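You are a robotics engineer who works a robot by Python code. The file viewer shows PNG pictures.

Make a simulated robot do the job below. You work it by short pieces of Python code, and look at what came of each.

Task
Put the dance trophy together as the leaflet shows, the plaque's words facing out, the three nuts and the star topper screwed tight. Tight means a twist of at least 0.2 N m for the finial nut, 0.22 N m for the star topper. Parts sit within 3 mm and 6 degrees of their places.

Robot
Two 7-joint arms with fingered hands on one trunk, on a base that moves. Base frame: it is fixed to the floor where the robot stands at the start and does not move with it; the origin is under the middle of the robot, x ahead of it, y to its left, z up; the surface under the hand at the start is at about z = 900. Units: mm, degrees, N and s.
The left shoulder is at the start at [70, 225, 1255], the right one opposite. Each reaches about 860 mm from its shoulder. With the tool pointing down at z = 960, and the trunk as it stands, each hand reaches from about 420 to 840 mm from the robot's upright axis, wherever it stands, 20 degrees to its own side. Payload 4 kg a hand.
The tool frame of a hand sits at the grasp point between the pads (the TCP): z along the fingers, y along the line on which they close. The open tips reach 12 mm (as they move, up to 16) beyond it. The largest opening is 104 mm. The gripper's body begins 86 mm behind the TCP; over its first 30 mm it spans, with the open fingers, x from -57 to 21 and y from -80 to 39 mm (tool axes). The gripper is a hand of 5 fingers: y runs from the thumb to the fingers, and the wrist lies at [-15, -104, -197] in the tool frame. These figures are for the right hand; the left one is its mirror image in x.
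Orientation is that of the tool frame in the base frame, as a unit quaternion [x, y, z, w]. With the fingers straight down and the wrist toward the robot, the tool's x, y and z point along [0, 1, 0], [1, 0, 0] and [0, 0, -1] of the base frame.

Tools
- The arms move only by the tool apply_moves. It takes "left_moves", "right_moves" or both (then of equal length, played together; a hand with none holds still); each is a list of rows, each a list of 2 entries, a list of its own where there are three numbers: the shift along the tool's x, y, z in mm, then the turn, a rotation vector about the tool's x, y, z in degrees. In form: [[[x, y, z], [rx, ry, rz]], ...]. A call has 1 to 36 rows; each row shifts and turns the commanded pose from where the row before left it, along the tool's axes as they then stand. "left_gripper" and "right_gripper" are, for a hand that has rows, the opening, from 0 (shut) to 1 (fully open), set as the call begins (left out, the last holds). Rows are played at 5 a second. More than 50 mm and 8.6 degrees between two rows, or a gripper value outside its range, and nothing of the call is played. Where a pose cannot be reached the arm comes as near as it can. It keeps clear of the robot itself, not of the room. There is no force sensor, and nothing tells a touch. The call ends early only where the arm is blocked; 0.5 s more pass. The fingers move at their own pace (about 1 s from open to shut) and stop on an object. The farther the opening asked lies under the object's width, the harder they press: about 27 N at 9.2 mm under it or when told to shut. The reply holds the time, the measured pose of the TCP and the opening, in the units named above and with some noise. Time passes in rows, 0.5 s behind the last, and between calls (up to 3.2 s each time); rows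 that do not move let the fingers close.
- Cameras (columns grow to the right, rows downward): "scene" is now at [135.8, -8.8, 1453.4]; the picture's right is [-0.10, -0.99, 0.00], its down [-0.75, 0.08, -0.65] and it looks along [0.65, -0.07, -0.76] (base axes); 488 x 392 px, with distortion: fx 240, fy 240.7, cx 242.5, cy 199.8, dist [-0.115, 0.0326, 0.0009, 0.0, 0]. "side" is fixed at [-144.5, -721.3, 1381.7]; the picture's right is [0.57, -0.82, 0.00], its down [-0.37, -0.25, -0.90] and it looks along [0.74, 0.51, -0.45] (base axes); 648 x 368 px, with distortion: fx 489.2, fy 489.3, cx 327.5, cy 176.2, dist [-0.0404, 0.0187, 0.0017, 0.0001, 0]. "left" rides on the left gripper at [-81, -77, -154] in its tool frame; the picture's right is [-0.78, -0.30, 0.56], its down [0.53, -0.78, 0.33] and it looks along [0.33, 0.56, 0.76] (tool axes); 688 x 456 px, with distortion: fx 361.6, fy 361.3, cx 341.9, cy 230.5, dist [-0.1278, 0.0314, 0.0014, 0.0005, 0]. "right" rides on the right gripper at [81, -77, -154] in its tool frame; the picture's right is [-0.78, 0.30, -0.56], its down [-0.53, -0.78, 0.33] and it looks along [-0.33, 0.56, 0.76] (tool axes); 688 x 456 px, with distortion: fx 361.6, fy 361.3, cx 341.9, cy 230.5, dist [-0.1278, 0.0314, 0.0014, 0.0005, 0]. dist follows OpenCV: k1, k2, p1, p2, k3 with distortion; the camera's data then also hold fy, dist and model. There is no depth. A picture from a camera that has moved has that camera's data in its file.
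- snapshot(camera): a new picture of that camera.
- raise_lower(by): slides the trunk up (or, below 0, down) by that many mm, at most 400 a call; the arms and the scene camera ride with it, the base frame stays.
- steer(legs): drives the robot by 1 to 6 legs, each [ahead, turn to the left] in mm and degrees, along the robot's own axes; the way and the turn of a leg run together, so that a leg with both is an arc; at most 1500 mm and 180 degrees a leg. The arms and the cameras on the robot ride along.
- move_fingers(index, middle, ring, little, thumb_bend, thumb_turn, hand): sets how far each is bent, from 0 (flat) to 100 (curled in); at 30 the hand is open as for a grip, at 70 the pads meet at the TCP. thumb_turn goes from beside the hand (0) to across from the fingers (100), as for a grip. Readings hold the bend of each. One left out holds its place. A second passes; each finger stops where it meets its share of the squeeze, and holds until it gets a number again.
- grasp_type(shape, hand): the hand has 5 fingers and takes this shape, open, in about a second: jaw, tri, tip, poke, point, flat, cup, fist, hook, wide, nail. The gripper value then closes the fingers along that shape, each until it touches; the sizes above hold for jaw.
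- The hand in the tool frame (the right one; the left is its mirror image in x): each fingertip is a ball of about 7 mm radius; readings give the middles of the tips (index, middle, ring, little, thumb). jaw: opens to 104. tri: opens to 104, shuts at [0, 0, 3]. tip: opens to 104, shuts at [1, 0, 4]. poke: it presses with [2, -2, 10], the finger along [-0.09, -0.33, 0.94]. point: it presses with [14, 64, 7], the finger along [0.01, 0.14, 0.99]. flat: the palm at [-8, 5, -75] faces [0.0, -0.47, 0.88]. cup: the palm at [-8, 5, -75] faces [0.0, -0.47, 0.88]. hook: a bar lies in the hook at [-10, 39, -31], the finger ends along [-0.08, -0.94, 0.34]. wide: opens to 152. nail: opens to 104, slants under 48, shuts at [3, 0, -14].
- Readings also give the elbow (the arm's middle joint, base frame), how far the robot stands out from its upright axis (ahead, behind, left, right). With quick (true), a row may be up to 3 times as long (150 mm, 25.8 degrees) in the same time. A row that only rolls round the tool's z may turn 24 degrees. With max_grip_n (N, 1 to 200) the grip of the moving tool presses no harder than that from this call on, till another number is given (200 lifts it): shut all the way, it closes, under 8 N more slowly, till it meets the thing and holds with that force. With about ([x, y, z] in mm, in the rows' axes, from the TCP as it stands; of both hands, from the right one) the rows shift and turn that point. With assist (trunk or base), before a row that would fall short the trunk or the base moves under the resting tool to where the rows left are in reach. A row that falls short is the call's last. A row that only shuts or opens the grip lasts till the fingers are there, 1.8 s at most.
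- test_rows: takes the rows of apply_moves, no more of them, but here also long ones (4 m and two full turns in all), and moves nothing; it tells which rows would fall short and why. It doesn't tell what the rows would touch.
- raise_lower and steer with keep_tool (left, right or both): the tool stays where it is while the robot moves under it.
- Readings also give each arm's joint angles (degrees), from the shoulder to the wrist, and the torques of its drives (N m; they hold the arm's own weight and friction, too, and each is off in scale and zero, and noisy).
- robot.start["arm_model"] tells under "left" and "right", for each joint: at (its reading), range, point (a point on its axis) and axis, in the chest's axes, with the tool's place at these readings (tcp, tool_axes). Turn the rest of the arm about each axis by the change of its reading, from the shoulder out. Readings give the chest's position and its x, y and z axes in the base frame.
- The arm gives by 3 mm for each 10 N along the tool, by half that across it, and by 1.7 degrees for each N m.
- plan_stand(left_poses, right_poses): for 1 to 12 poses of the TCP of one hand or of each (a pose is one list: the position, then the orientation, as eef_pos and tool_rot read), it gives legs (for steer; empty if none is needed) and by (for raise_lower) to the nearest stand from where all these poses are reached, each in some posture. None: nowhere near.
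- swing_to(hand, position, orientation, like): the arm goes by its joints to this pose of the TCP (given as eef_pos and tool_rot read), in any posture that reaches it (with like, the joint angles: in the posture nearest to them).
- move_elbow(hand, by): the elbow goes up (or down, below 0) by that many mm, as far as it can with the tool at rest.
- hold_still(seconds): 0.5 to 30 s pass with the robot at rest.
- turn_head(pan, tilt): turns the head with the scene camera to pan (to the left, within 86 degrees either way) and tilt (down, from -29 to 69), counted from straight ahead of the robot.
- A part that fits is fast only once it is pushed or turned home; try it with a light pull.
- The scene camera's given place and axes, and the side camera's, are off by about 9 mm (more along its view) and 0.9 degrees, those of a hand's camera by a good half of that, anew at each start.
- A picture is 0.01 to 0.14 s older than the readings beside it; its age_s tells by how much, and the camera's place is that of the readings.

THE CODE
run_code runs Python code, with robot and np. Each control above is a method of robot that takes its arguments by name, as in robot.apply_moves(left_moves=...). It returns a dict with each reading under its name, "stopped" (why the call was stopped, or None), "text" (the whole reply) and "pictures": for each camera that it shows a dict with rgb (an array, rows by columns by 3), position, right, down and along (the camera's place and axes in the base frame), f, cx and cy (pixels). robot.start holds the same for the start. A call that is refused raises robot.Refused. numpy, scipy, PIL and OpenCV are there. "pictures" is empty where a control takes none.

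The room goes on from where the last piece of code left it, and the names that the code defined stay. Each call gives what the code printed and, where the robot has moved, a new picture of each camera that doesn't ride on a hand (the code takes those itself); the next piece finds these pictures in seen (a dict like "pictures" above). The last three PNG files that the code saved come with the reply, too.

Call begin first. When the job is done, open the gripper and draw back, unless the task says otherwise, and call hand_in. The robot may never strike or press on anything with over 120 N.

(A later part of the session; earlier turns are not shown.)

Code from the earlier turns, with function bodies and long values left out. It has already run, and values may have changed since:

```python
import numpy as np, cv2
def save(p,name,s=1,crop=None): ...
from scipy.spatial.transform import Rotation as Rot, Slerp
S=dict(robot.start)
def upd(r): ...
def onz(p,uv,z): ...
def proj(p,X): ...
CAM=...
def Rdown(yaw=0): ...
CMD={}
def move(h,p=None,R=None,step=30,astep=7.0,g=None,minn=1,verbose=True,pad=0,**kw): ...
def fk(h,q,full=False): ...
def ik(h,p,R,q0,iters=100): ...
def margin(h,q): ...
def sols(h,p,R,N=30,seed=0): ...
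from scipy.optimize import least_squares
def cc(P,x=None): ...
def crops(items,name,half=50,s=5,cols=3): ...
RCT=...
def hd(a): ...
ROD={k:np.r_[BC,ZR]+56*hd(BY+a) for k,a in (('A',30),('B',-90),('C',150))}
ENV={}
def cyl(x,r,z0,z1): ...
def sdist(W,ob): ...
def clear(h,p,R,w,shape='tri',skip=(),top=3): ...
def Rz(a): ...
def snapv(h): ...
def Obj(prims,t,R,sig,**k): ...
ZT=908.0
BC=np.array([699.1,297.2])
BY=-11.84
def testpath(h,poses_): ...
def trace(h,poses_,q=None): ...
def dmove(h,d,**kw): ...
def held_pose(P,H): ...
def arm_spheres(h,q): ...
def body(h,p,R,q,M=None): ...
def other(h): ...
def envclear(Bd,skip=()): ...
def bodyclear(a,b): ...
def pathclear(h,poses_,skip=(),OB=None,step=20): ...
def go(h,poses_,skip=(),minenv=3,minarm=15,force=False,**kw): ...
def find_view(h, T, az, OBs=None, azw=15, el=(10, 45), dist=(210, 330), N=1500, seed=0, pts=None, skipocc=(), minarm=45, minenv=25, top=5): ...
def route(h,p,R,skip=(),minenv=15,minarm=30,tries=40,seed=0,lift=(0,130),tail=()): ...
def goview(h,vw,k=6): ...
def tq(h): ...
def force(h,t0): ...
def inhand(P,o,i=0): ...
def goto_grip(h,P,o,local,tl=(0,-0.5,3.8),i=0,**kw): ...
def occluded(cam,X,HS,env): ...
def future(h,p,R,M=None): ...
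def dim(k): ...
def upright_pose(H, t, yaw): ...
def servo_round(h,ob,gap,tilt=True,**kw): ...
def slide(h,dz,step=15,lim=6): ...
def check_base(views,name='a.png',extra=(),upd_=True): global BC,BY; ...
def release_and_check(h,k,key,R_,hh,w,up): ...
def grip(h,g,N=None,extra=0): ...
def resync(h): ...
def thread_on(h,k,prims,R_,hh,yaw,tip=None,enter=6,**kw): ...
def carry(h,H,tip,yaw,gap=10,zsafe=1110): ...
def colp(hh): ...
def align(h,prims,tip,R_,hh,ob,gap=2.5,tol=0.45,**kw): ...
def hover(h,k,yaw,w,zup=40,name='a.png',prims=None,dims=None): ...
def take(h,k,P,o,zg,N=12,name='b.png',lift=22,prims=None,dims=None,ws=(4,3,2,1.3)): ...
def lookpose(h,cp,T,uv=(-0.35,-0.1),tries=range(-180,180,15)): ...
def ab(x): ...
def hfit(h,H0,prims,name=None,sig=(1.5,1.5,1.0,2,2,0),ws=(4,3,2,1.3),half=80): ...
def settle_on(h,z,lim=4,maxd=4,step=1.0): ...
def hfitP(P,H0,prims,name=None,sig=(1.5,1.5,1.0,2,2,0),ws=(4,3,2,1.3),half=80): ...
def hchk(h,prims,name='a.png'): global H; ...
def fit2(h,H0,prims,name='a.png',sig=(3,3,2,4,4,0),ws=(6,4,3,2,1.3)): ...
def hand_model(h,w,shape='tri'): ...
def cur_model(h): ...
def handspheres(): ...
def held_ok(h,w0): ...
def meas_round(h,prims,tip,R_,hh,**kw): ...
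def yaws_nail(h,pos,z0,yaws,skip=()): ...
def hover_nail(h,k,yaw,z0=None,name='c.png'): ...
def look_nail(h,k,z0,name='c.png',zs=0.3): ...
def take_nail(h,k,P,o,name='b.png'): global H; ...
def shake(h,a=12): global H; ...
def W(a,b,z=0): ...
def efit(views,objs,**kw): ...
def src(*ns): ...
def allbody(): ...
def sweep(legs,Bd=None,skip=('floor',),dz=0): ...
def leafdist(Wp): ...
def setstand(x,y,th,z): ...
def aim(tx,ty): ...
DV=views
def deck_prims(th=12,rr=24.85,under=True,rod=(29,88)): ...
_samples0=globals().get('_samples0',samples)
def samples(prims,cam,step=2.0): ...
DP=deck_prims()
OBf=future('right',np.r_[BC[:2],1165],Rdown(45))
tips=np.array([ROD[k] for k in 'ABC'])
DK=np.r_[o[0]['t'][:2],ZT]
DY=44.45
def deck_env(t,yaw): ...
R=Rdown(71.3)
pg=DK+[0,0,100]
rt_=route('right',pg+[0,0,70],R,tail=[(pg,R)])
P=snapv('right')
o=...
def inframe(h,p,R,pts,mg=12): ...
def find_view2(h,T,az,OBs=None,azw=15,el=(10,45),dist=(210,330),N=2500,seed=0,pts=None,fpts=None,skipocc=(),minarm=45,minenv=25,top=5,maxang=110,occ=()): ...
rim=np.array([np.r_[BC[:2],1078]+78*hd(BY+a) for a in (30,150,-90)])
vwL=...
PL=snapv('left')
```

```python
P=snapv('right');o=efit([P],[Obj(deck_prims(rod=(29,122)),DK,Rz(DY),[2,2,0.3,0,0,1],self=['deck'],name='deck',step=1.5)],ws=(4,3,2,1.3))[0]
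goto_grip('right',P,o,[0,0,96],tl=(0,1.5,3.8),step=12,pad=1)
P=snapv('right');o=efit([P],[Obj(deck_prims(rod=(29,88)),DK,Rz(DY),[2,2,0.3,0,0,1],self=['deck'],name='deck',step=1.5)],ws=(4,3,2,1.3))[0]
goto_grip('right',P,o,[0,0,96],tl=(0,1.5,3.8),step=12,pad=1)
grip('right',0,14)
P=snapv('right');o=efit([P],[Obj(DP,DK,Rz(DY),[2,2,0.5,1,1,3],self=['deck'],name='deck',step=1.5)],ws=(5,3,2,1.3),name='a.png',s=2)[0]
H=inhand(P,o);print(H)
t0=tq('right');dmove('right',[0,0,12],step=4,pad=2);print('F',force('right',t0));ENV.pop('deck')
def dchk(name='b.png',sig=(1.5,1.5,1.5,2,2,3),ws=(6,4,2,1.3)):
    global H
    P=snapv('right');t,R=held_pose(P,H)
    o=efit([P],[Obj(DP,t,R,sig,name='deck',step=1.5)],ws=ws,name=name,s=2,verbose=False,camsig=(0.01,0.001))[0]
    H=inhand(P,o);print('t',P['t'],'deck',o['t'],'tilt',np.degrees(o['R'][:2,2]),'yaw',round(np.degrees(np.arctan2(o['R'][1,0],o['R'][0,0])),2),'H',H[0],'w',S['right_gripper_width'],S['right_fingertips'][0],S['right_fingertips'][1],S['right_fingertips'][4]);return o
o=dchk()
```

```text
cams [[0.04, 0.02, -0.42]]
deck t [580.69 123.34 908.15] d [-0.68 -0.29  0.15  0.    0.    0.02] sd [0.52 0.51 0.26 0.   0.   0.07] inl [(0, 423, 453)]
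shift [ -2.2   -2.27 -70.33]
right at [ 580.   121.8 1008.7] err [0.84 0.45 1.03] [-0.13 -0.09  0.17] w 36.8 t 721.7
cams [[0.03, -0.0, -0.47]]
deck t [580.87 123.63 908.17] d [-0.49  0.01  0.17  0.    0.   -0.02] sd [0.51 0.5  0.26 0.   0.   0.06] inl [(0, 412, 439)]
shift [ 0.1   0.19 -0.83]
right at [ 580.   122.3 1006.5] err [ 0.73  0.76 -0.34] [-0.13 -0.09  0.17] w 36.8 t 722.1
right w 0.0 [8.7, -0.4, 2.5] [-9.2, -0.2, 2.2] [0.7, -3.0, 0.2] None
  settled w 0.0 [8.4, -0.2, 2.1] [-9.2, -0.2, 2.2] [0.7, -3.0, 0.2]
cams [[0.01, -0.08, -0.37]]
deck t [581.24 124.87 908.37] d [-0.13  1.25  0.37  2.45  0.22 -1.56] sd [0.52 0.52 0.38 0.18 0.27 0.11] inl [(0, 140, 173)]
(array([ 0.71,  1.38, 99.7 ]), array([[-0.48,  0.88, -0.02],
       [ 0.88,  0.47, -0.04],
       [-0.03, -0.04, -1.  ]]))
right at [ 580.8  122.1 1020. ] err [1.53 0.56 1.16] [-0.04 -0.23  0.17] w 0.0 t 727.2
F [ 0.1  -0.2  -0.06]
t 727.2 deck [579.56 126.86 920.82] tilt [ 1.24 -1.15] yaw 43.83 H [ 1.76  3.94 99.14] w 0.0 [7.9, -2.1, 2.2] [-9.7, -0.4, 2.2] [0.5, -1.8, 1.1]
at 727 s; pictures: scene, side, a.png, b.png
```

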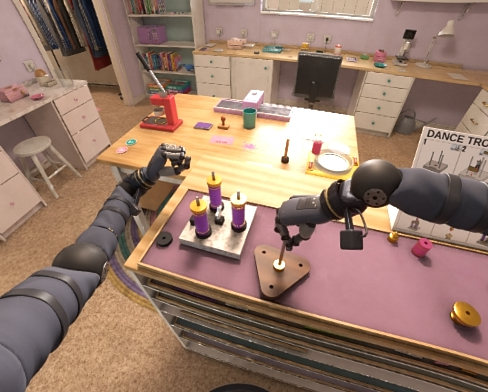

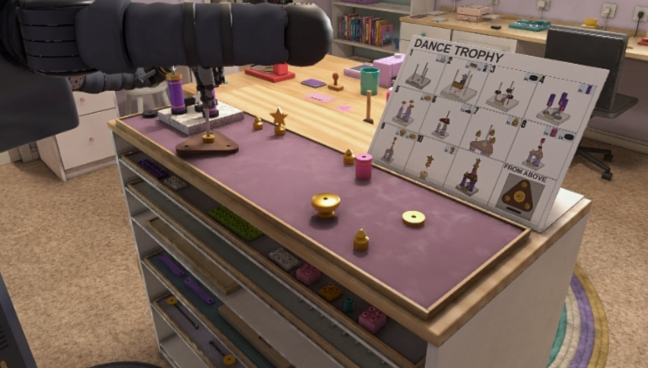

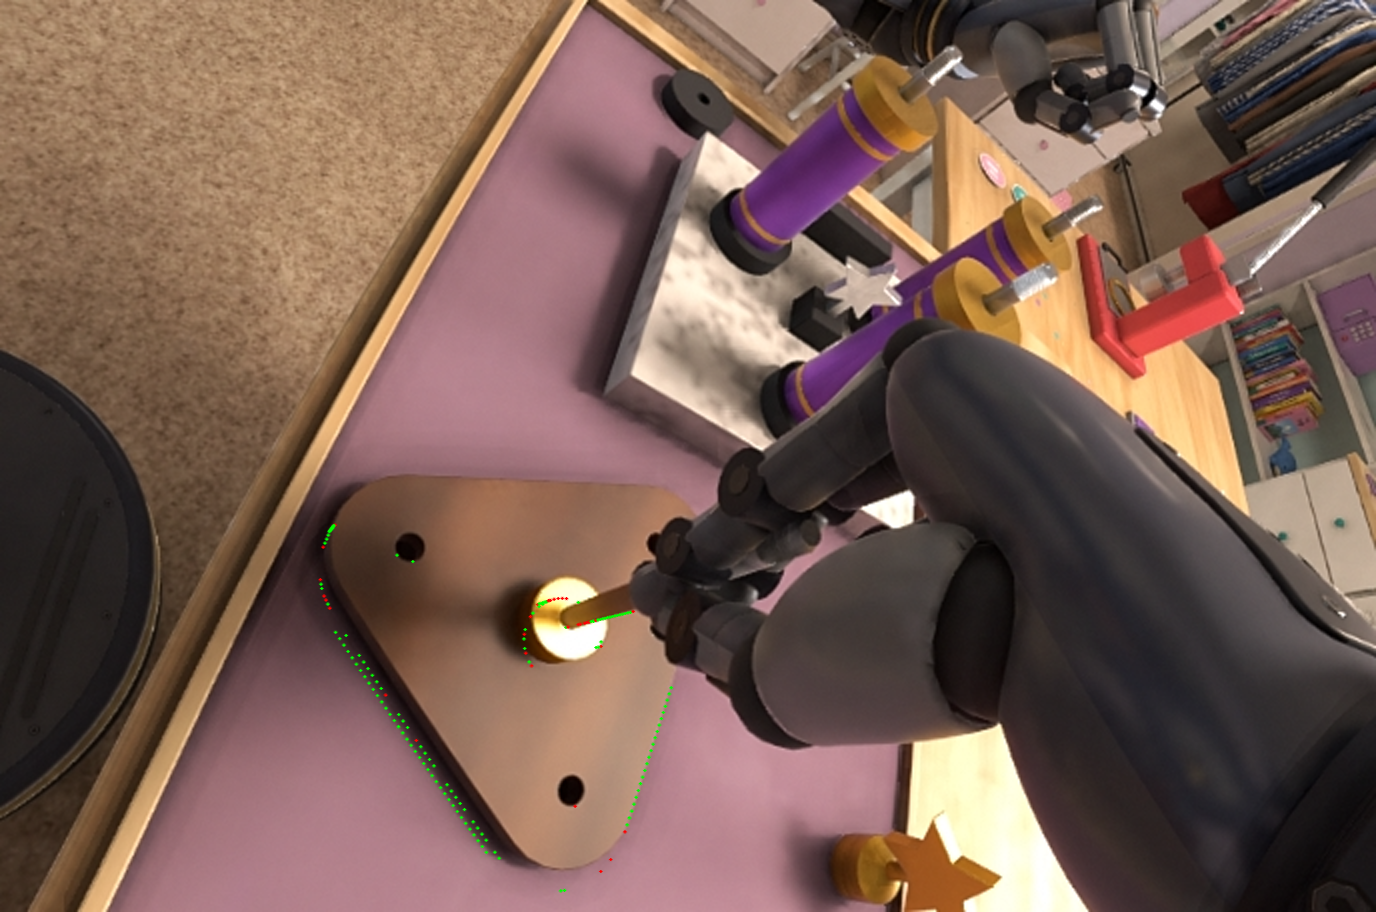

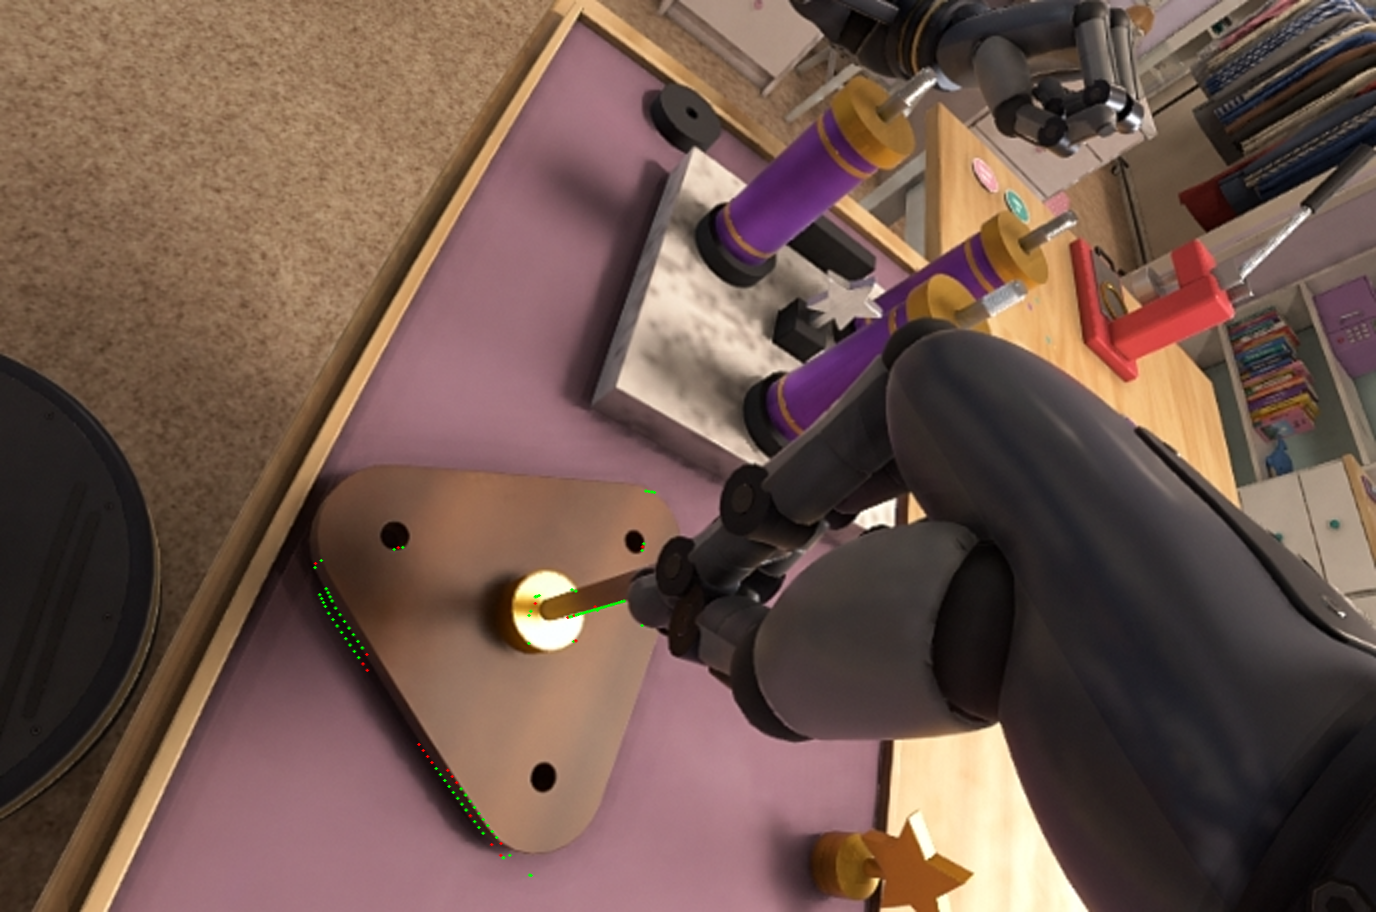

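```python
P=snapv('right');Q=cc(P)
uv=np.array([[635,541],[395,535],[543,777],[548,610]])/2-0.25
Xl=np.array([np.r_[56*hd(a)[:2],12] for a in (0,120,240)]+[[0,0,26]])
t0_,R0_=held_pose(P,H)
def f_(x): return np.r_[(proj(Q,Xl@(Rot.from_rotvec(np.radians(x[3:])).as_matrix()@R0_).T+t0_+x[:3])-uv).ravel(),x[2]/2,x[3:5]/5]
x=least_squares(f_,np.zeros(6)).x;print(x)
H=inhand(P,dict(t=t0_+x[:3],R=Rot.from_rotvec(np.radians(x[3:])).as_matrix()@R0_,cams=[0]))
o=dchk('a.png',ws=(4,3,2,1.3));print('rod at grip',H[0]+H[1][:,2]*96)
upd(robot.hold_still(seconds=3));o=dchk(None,ws=(3,2,1.3));print('rod at grip',H[0]+H[1][:,2]*96)
crops([(P,P['TP'])],'b.png',half=70,s=6,cols=1)
```

```text
[-5.64  7.19 -4.76  0.49  3.55 -1.94]
t 727.2 deck [575.97 135.08 911.05] tilt [ 3.64 -0.98] yaw 41.73 H [  7.81  10.62 108.88] w 0.0 [7.9, -2.1, 2.2] [-9.7, -0.4, 2.2] [0.5, -1.8, 1.1]
rod at grip [ 1.16 10.74 13.11]
t 730.2 deck [576.19 135.17 909.17] tilt [ 3.27 -2.86] yaw 43.3 H [  7.32  10.96 110.54] w 0.0 [7.9, -2.1, 2.2] [-10.0, -0.1, 2.8] [0.2, 1.7, 0.3]
rod at grip [ 0.36  7.83 14.85]
crop 0 origin 274 231
at 730 s; pictures: scene, side, a.png, b.png
```

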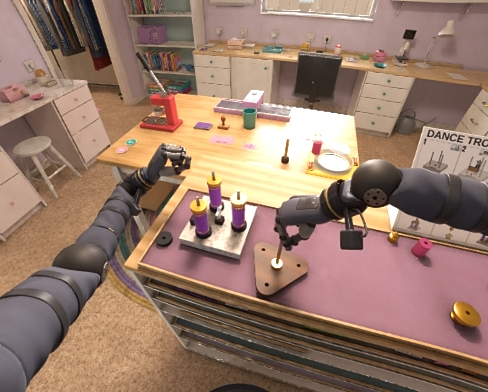

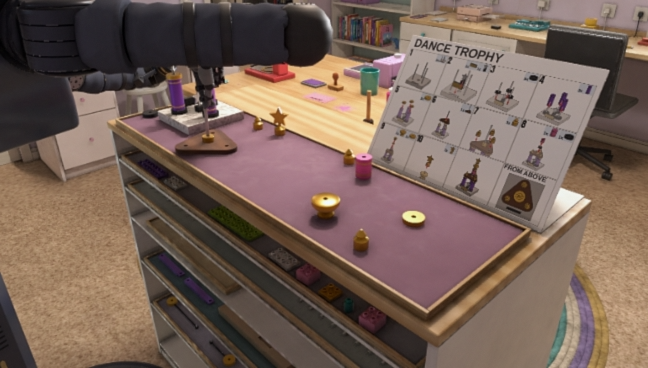

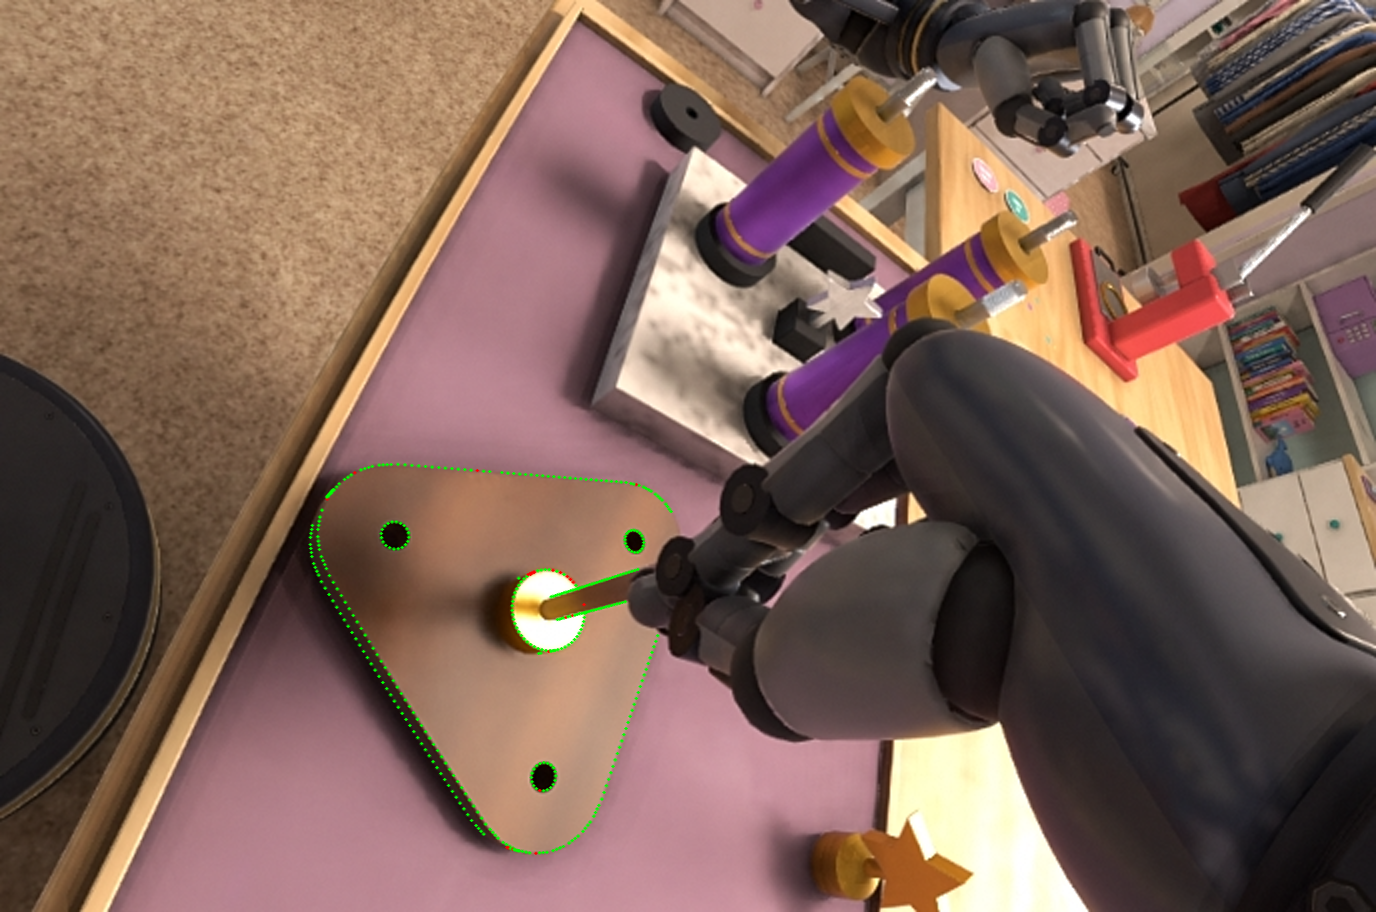

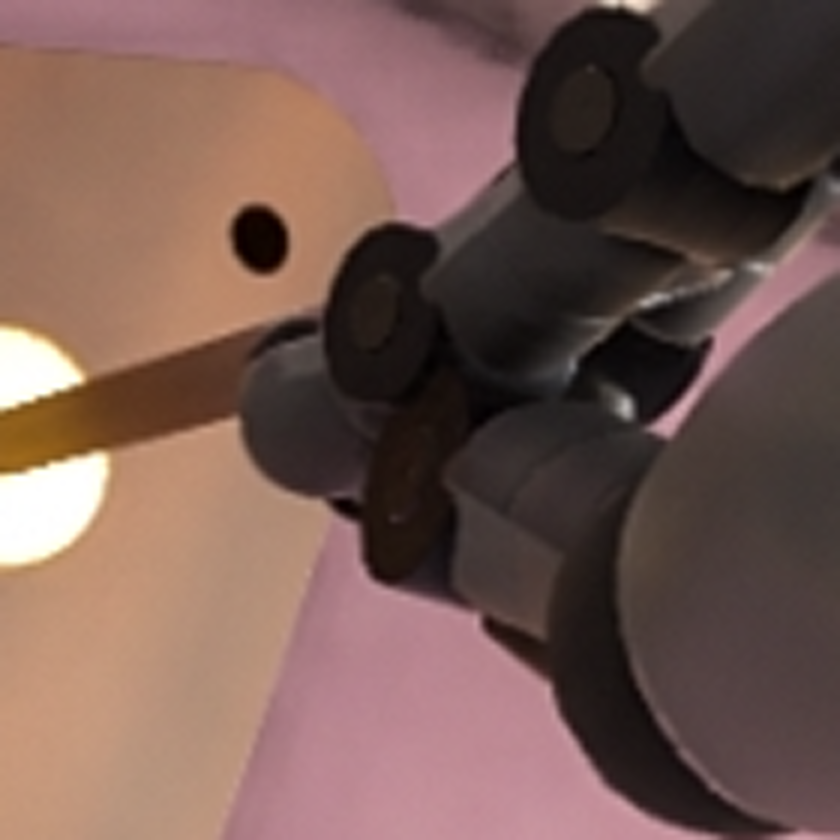

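```python
grip('right',0.04);o=dchk(None,ws=(6,4,2,1.3))
dmove('right',[0,0,12],step=3,pad=1);H=inhand(snapv('right'),o);o=dchk(None,ws=(6,4,2,1.3))
grip('right',0.15);o=dchk('a.png',ws=(6,4,2,1.3))
```

```text
right w 5.6 [9.7, 13.0, 4.3] [-9.2, 12.9, 5.5] [-0.2, -9.9, 3.0] None
t 731.3 deck [575.68 138.67 907.63] tilt [ 0.84 -3.32] yaw 45.26 H [  8.88  14.15 112.48] w 5.6 [9.7, 13.0, 4.3] [-9.2, 12.9, 5.5] [-0.2, -9.9, 3.0]
right at [ 580.4  122.9 1031.9] err [1.13 1.36 1.06] [-0.13 -0.09  0.17] w 3.6 t 732.8
t 732.8 deck [572.88 140.27 909.55] tilt [ 1.87 -4.17] yaw 46.53 H [ 12.77  13.82 122.67] w 3.6 [9.0, 9.8, 4.1] [-7.8, 8.8, 3.5] [-0.2, -9.9, 3.0]
right w 15.1 [9.0, 15.3, 3.8] [-7.8, 15.0, 3.7] [-0.2, -15.8, 3.0] None
t 733.5 deck [573.68 142.46 909.73] tilt [ 0.04 -3.94] yaw 47.72 H [ 12.64  16.37 122.53] w 15.1 [9.0, 15.3, 3.8] [-7.8, 15.0, 3.7] [-0.2, -15.8, 3.0]
at 734 s; pictures: scene, side, a.png
```

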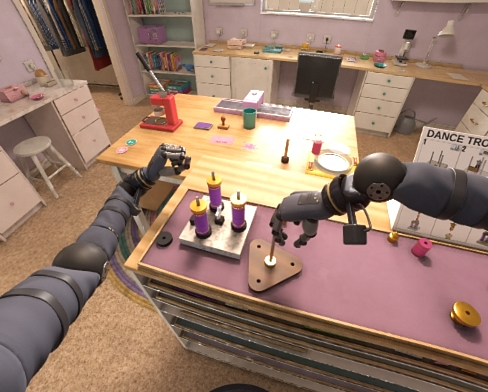

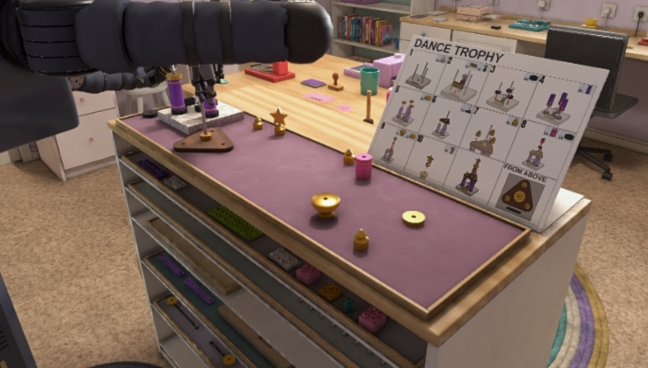

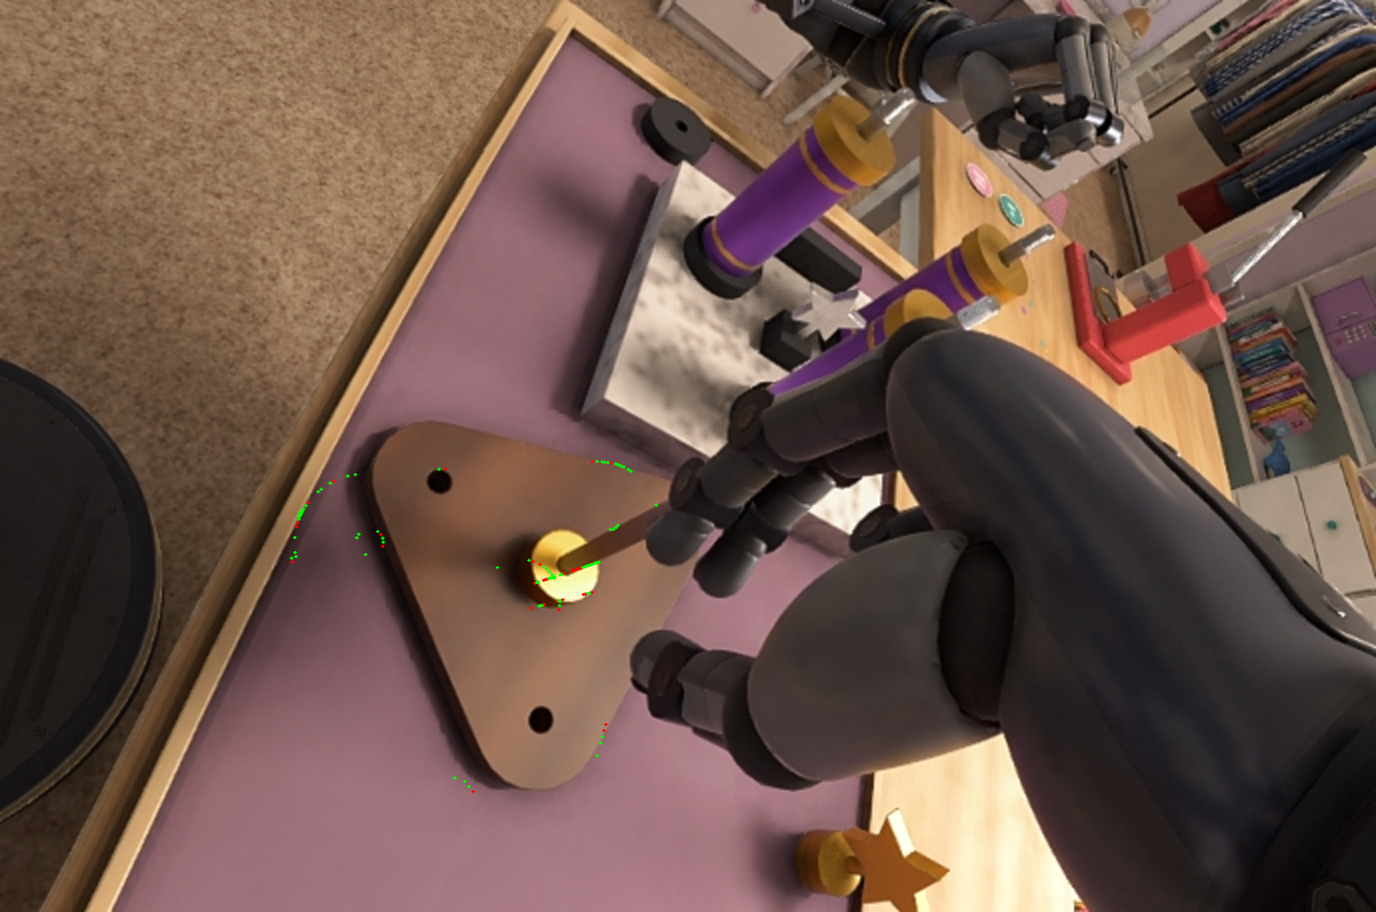

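```python
dmove('right',[0,0,45],step=4,pad=2)
P=snapv('right');save(P,'a.png',2)
```

```text
right at [ 579.6  123.2 1077.3] err [0.33 1.66 1.46] [-0.02 -0.11  0.17] w 15.2 t 736.7
at 737 s; pictures: scene, side, a.png
```

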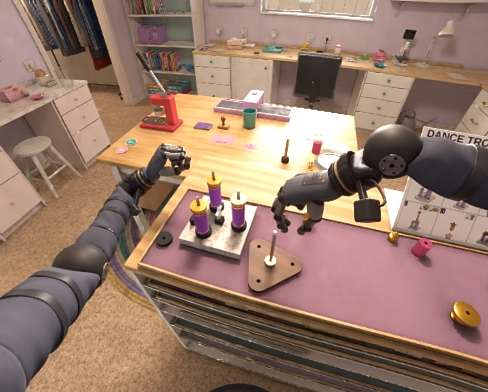

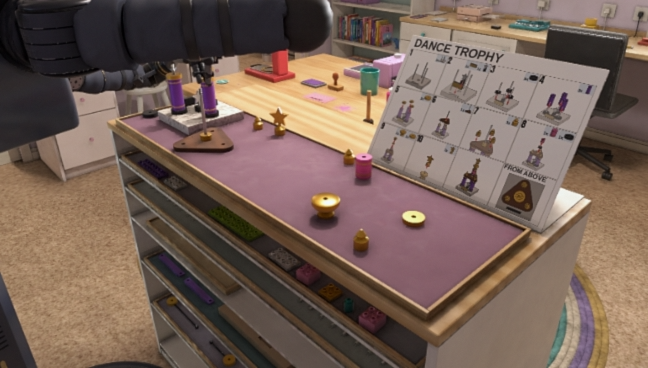

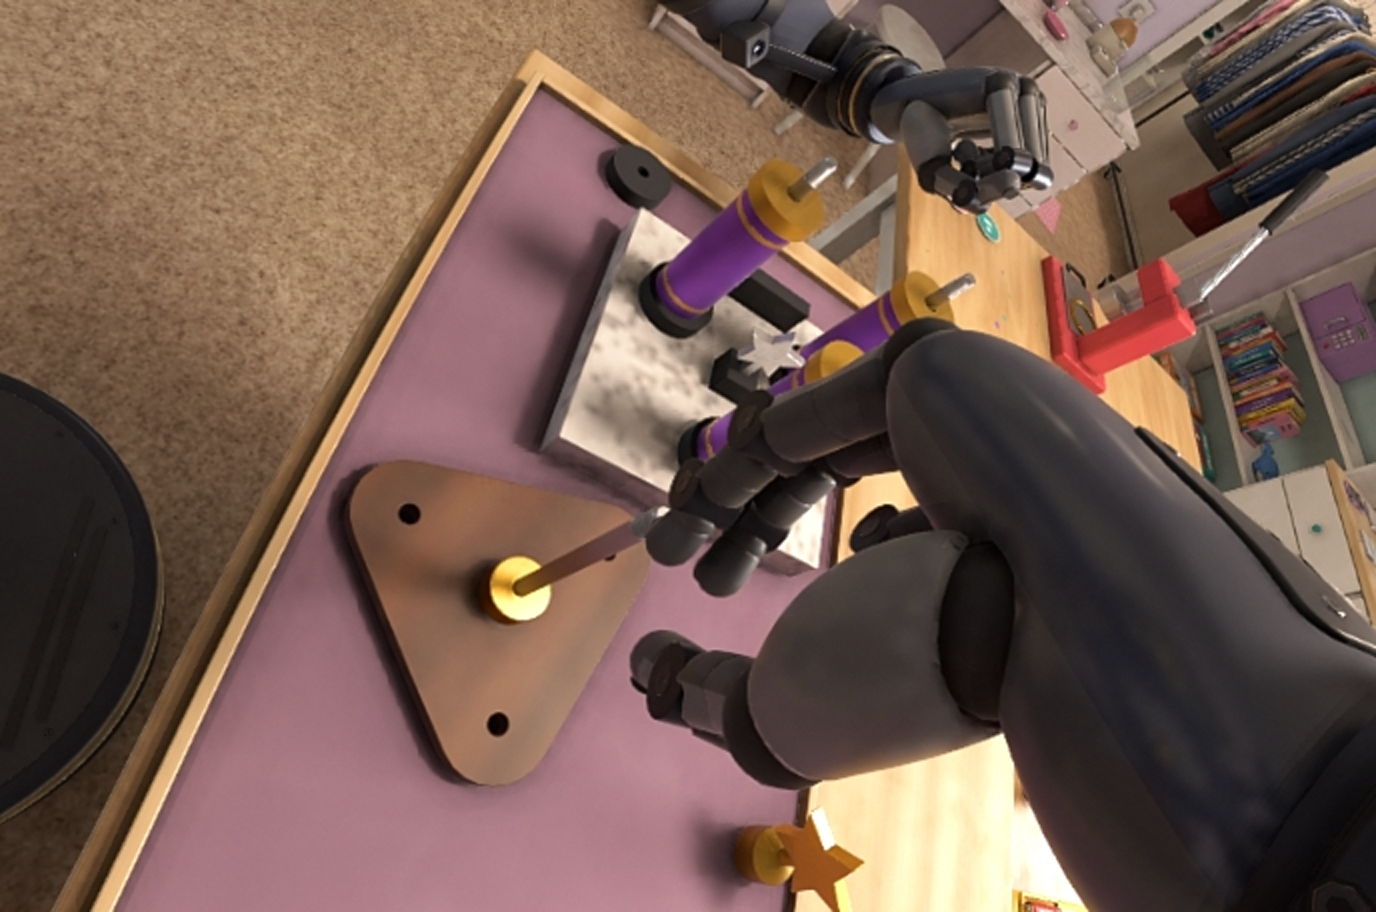

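```python
Q=cc(P);h1=onz(Q,np.array([409,513])/2-.25,ZT+12);h2=onz(Q,np.array([498,723])/2-.25,ZT+12);c0=onz(Q,np.array([520,588])/2-.25,ZT+26)
a1=np.degrees(np.arctan2(*(h1-c0)[1::-1]));print(c0,a1,np.degrees(np.arctan2(*(h2-c0)[1::-1])))
o=check_base([P],extra=[Obj(deck_prims(rod=(29,122)),np.r_[c0[:2],ZT],Rz(a1-120),[2,2,0.3,0.3,0.3,2],self=['deck'],name='deck',step=1.5)])
DK=np.r_[o[1]['t'][:2],ZT];DY=float(np.degrees(np.arctan2(o[1]['R'][1,0],o[1]['R'][0,0])));print(DK,DY);ENV['deck']=deck_env(DK,DY)
print('gap to base',min(sdist((DK+56*hd(DY+a)+[0,0,6])[None],ENV['base'][0])[0]-25 for a in (0,120,240)))
def Rside(phi,h='right',t=90):
    # fingers point along heading phi, thumb side up
    z=hd(phi)*np.sin(np.radians(t))+np.array([0,0,-np.cos(np.radians(t))]);y=hd(phi-90) if h=='right' else hd(phi+90)
    return np.c_[np.cross(y,z),y,z]
print(Rside(60))
rot=(BY+30)-DY
for phi in (30,45,60,75,90):
    out=[]
    for p,y in ((DK+[0,0,118],phi-rot),(np.r_[BC[:2],1070+118],phi)):
        ss=sols('right',p,Rside(y),N=12)
        if ss: q=ss[0];out.append((round(margin('right',q).min()),np.round(q),np.round(fk('right',q,True)[2][3]),envclear(body('right',p,Rside(y),q),skip=('deck',))))
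    print(phi,out)
```

```text
[588.65 155.23 934.  ] 151.48225078227532 -87.68515139043429
base shift [0.28 0.1  0.01] sd [0.6  0.61 0.09]
deck d [ 0.37  0.44 -0.02 -0.18  0.06]
[589.02 155.66 908.  ] 31.808596038824486
gap to base 12.458212775806444
[[ 0.    0.87  0.5 ]
 [ 0.   -0.5   0.87]
 [ 1.    0.   -0.  ]]
30 [(16, array([ -1.,  28., -52., 128., 117.,  55., -18.]), array([ 218., -167.,  953.]), (61.10000000000002, 'table')), (16, array([ 40.,  -7., -62., 105., -50., -89., 145.]), array([ 426.,   30., 1009.]), (47.322363880059726, 'table'))]
45 [(15, array([  7.,  42., -55., 129., 125.,  43.,  -8.]), array([ 255., -234.,  999.]), (61.10000000000002, 'table')), (19, array([ 31.,  -4., -51., 113., 140.,  69., -46.]), array([389.,  10., 977.]), (28.326181700795615, 'table'))]
60 [(19, array([ -9.,  29., -25., 125.,  21., -13.,  91.]), array([ 183., -182.,  962.]), (58.994227896832285, 'table')), (24, array([ 28.,   1., -42., 116., -18., -54., 121.]), array([379., -16., 969.]), (24.00498565093352, 'table'))]
75 [(26, array([ 22.,  55., -58., 118.,  79.,   9.,  58.]), array([ 299., -286., 1067.]), (60.0, 'table')), (29, array([ 30.,   6., -36., 114.,  10., -44., 104.]), array([389., -47., 976.]), (20.915850361582756, 'table'))]
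90 [(35, array([ 52.,  57., -89., 109.,  36.,  23., 112.]), array([ 367., -293., 1133.]), (60.0, 'table')), (37, array([ 38.,  14., -37., 107.,  43., -35.,  87.]), array([ 420.,  -96., 1007.]), (43.79782387798355, 'table'))]
at 737 s; pictures: a.png
```

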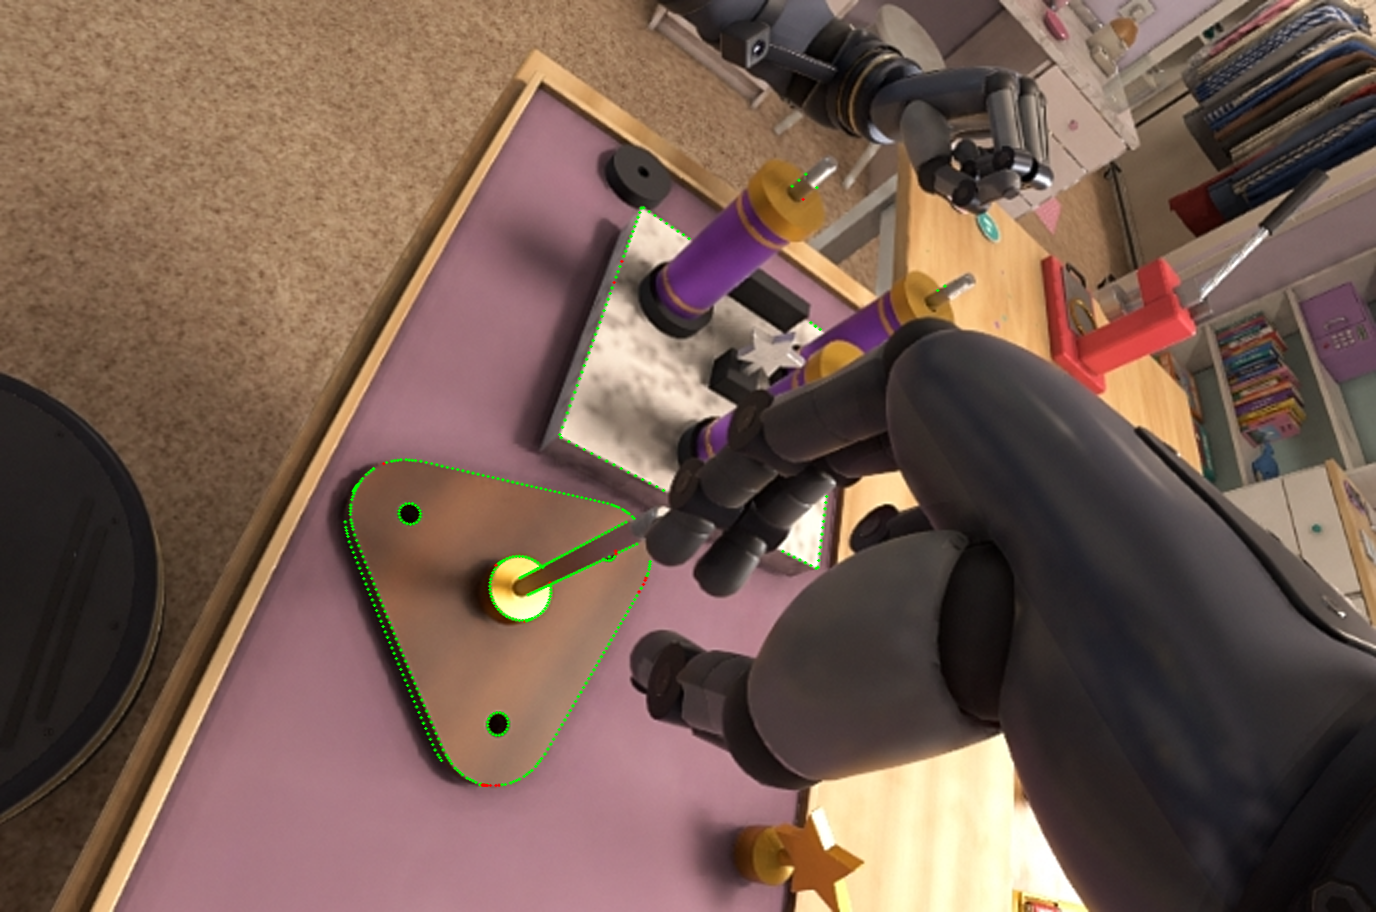

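```python
grip('right',0.33);resync('right')
PHI=82;Rg=Rside(PHI-rot);pg=DK+[0,0,118]-Rg[:,2]*0.0
print([clear('right',pg-Rg[:,2]*d,Rg,30,top=2) for d in (0,15,30,50)])
ps=[(np.r_[590,60,1130],CMD['right'][1]),(pg-Rg[:,2]*90+[0,0,60],Rg),(pg-Rg[:,2]*60,Rg)]
pc=pathclear('right',ps);print(pc,testpath('right',ps+[(pg,Rg),(pg+[0,0,180],Rg),(np.r_[BC[:2],1206],Rside(PHI)),(np.r_[BC[:2],1156],Rside(PHI))]))
trace('right',ps+[(pg,Rg),(pg+[0,0,180],Rg),(np.r_[BC[:2],1206],Rside(PHI)),(np.r_[BC[:2],1156],Rside(PHI))])
```

```text
right w 32.6 [9.7, 23.4, 3.9] [-7.5, 24.0, 3.8] [-0.7, -25.3, 2.8] None
[[('deck', 11.7), ('table', 60.0)], [('deck', 14.4), ('table', 60.0)], [('deck', 23.5), ('table', 60.0)], [('deck', 40.2), ('table', 60.0)]]
{'ik': True, 'env': (34.1, 'deck'), 'arm': 278, 'mg': 0, 'q': array([ 10.96,  55.86, -38.18, 111.3 , 159.98, -20.51, -21.54])} every row is in reach
True [ 96.  59. -83. 117. 106. -63. -13.] 27 [ 400. -297. 1275.]
True [ 13.  65. -35. 116. 164. -20. -15.] 0 [ 263. -321. 1109.]
True [ 11.  56. -38. 111. 160. -21. -21.] 4 [ 264. -293. 1063.]
True [ 17.  51. -47. 114. 155. -11. -20.] 9 [ 289. -272. 1045.]
True [ 66.  66. -77. 131. 164.   5.   4.] 0 [ 351. -321. 1197.]
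True [ 86.  32. -97. 112. 164.  37.  12.] 0 [ 500. -184. 1231.]
True [ 78.  32. -96. 110. 154.  36.  14.] 10 [ 496. -182. 1191.]
at 738 s; pictures: scene, side
```

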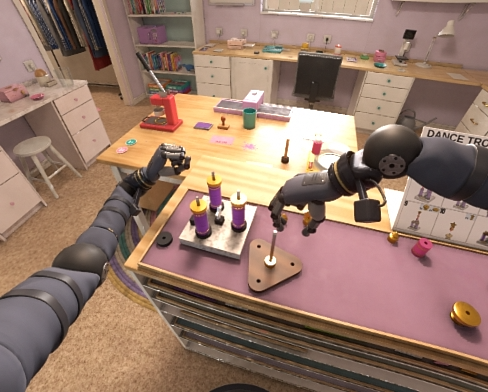

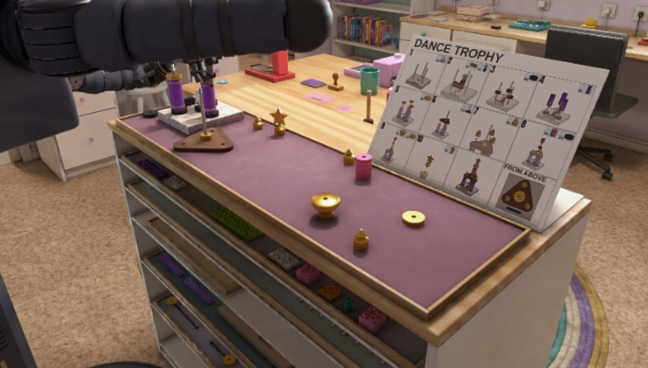

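```python
def follow(h,q,poses_,n_=6):
    p0,R0_=poses_[0];mg=1e9;s6=1e9;ok_=True;qs=[q];ec=(1e9,'')
    for p,R in poses_[1:]:
        rv=Rot.from_matrix(R0_.T@R).as_rotvec()
        for t in np.linspace(0,1,n_+1)[1:]:
            q,ok=ik(h,p0+(p-p0)*t,R0_@Rot.from_rotvec(rv*t).as_matrix(),q,30);ok_&=ok;mg=min(mg,margin(h,q).min());s6=min(s6,abs(q[5]))
        p0,R0_=p,R;qs.append(q);ec=min(ec,envclear(arm_spheres(h,q)))
    return ok_,mg,s6,qs,ec
for phi in (45,60,95,110):
    Rg=Rside(phi-rot);pg=DK+[0,0,118]
    ps=[(pg-Rg[:,2]*90+[0,0,90],Rg),(pg-Rg[:,2]*60,Rg),(pg,Rg),(pg+[0,0,180],Rg),(np.r_[BC[:2],1206],Rside(phi)),(np.r_[BC[:2],1156],Rside(phi))]
    res=[]
    for q in sols('right',*ps[0],N=40):
        ok_,mg,s6,qs,ec=follow('right',q,ps)
        if ok_ and ec[0]>50: res.append((min(mg,s6),mg,s6,qs))
    res.sort(key=lambda x:-x[0])
    for r_ in res[:2]: print(phi,round(r_[1]),round(r_[2]),np.round(r_[3][0]),np.round(r_[3][2]),np.round(r_[3][-1]),np.round(fk('right',r_[3][2],True)[2][3]))
```

```text
95 3 19 [ 109.   58. -145.  105.   50.   47.  120.] [  87.   48. -134.  105.   64.   44.   96.] [  96.   29. -118.  102.  121.   29.   63.] [ 444. -259. 1228.]
95 15 1 [ 28.  59. -37. 105. 150. -39.   3.] [ 22.  47. -45. 105. 143. -30.  -5.] [  82.   33. -100.  102.  128.   18.   44.] [ 312. -258. 1039.]
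110 23 24 [ 37.  45. -36.  88. 141. -63.   9.] [ 27.  39. -41.  93. 136. -54.   1.] [ 53.  25. -56.  89. 116. -26.  33.] [ 344. -223. 1022.]
110 23 23 [ 38.  45. -37.  88. 142. -63.   8.] [ 27.  39. -42.  93. 136. -53.  -0.] [ 54.  25. -57.  89. 117. -25.  32.] [ 345. -225. 1025.]
at 738 s; pictures: none, as the robot has not moved
```

```python
PHI=108;Rg=Rside(PHI-rot);pg=DK+[0,0,118]
print([clear('right',pg-Rg[:,2]*d,Rg,30,top=3) for d in (0,30)])
ps=[(np.r_[610,70,1140],CMD['right'][1]),(pg-Rg[:,2]*90+[0,0,90],Rg)]
tail=[(pg-Rg[:,2]*60,Rg),(pg,Rg),(pg+[0,0,180],Rg),(np.r_[BC[:2],1206],Rside(PHI)),(np.r_[BC[:2],1156],Rside(PHI))]
print(testpath('right',ps+tail))
go('right',ps,pad=1);print(S['right_joint angles'],S['right_elbow']);resync('right')
go('right',tail[:1],pad=1,step=15);print(S['right_joint angles'],S['right_elbow']);resync('right')
P=snapv('right');o=efit([P],[Obj(deck_prims(rod=(29,124)),DK,Rz(DY),[2,2,0.3,0,0,1],self=['deck'],name='deck',step=1.5)],ws=(4,3,2,1.3),name='a.png',s=2)[0]
```

```text
[[('deck', 11.7), ('table', 60.0), ('top', 66.9)], [('deck', 23.5), ('top', 49.2), ('table', 60.0)]]
every row is in reach
path (34.9, 'deck') 274 right at [ 637.    79.  1115.3] err [ 0.76 -0.05 -0.7 ] [0.4  0.05 0.33] w 32.8 t 742.5
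[45.2, 52.3, -52.7, 89.5, 155.7, -55.9, -1.4] [373.9, -277.3, 1113.9]
path (37.9, 'top') 284 right at [ 620.8  104.1 1025.7] err [ 0.3  -0.49 -0.3 ] [-0.14  0.08 -0.21] w 32.8 t 745.1
[29.7, 42.7, -40.9, 85.8, 142.4, -58.4, -3.9] [350.5, -238.2, 1044.5]
cams [[-0.04, 0.0, 0.28]]
deck t [589.64 155.62 907.9 ] d [ 0.62 -0.05 -0.1   0.   -0.    0.17] sd [0.51 0.52 0.27 0.   0.   0.09] inl [(0, 144, 161)]
at 745 s; pictures: scene, side, a.png
```

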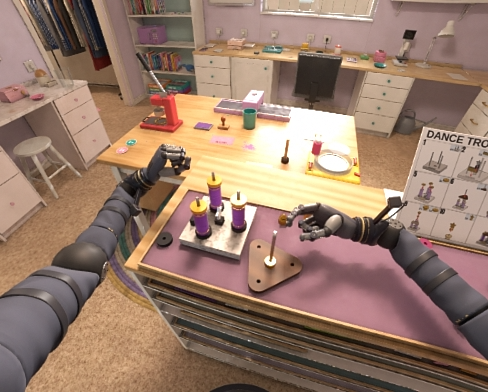

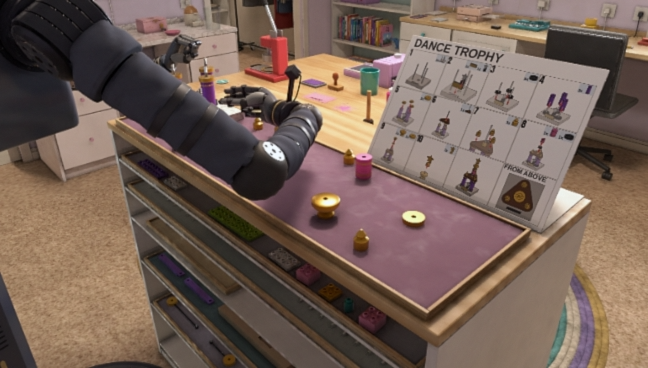

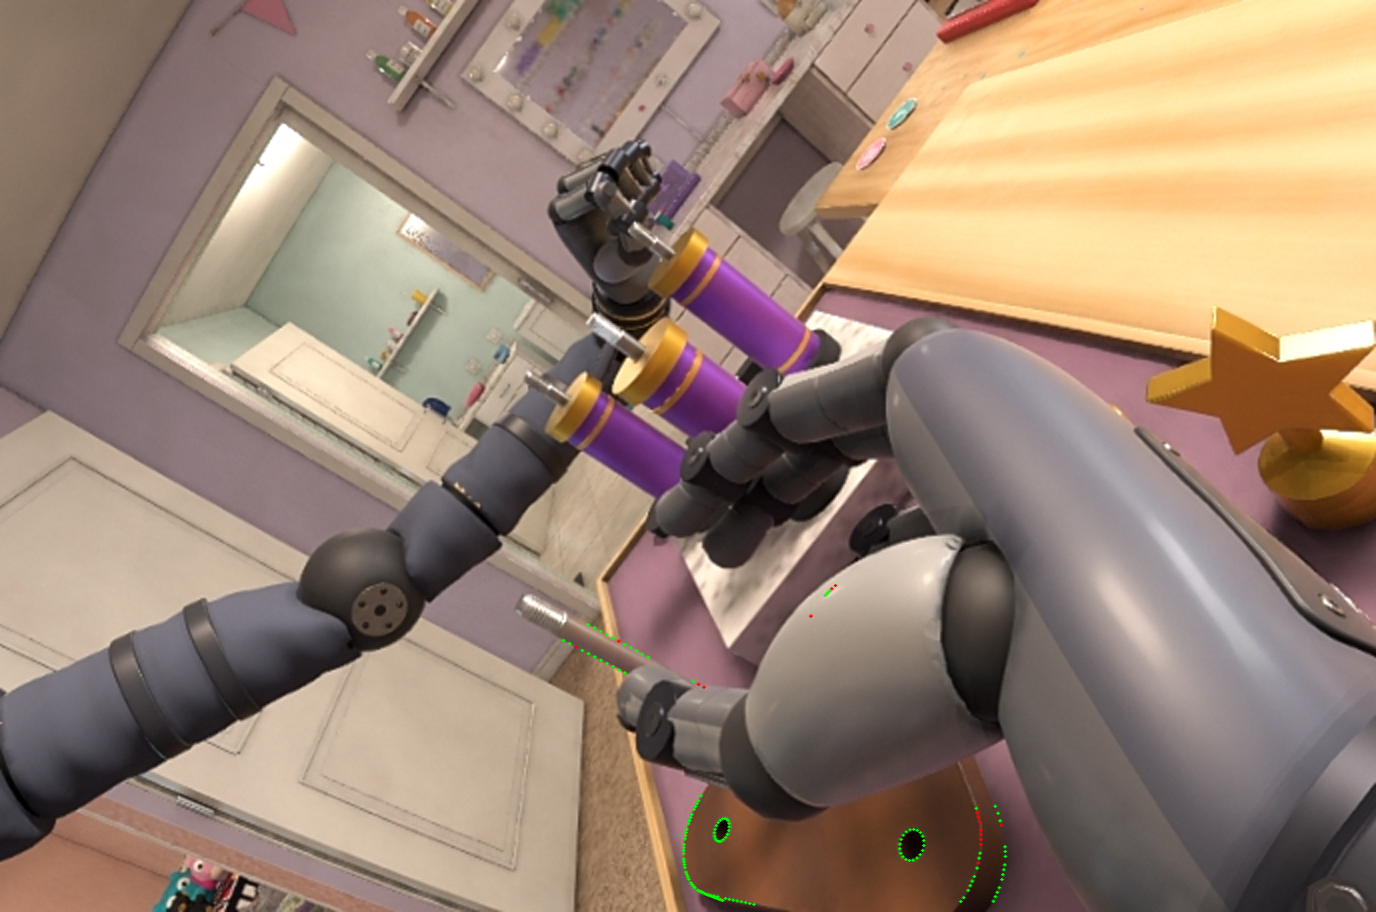

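```python
goto_grip('right',P,o,[0,0,118],tl=(0,-0.7,2.0),step=10,pad=1)
P=snapv('right');o=efit([P],[Obj(deck_prims(rod=(29,124)),DK,Rz(DY),[2,2,0.3,0,0,1],self=['deck'],name='deck',step=1.5)],ws=(4,3,2,1.3))[0]
goto_grip('right',P,o,[0,0,118],tl=(0,-0.7,2.0),step=10,pad=1)
grip('right',0,14)
DP=deck_prims(rod=(29,124))+[('sil',(0,0),3.9,128,139),('circ',(0,0,141.7),3.1,'top')]
P=snapv('right');o=efit([P],[Obj(DP,DK,Rz(DY),[2,2,0.5,1,1,3],self=['deck'],name='deck',step=1.5)],ws=(5,3,2,1.3),name='a.png',s=2)[0]
H=inhand(P,o);print(H,'rod at grip',H[0]+H[1][:,2]*118)
```

```text
shift [-29.72  50.57  -0.61]
right at [ 590.3  154.1 1024.8] err [-1.02 -0.18 -0.82] [-0.07  0.02 -0.03] w 32.8 t 746.7
cams [[0.0, -0.01, 0.05]]
deck t [589.01 155.85 907.98] d [-0.    0.19 -0.02 -0.    0.    0.01] sd [0.51 0.86 0.29 0.   0.   0.33] inl [(0, 69, 70)]
shift [0.31 0.18 0.86]
right at [ 591.9  154.6 1026.2] err [ 0.28  0.14 -0.29] [-0.07  0.02 -0.03] w 32.8 t 747.1
right w 0.7 [8.5, 7.0, 4.4] [-7.2, 6.2, 4.7] [-0.1, -9.7, 3.4] None
  settled w 0.0 [7.7, 4.0, 2.3] [-9.0, 1.8, 2.8] [1.1, -2.6, 0.9]
cams [[0.05, -0.06, -0.04]]
deck t [588.14 156.68 908.04] d [-0.87  1.01  0.04  0.6   1.03 -0.89] sd [0.73 1.43 0.45 0.48 0.25 1.11] inl [(0, 24, 29)]
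(array([-117.7 ,   -0.97,    3.89]), array([[-0.01,  0.02,  1.  ],
       [ 1.  ,  0.01,  0.01],
       [-0.01,  1.  , -0.02]])) rod at grip [ 0.28 -0.01  1.55]
at 750 s; pictures: scene, side, a.png
```

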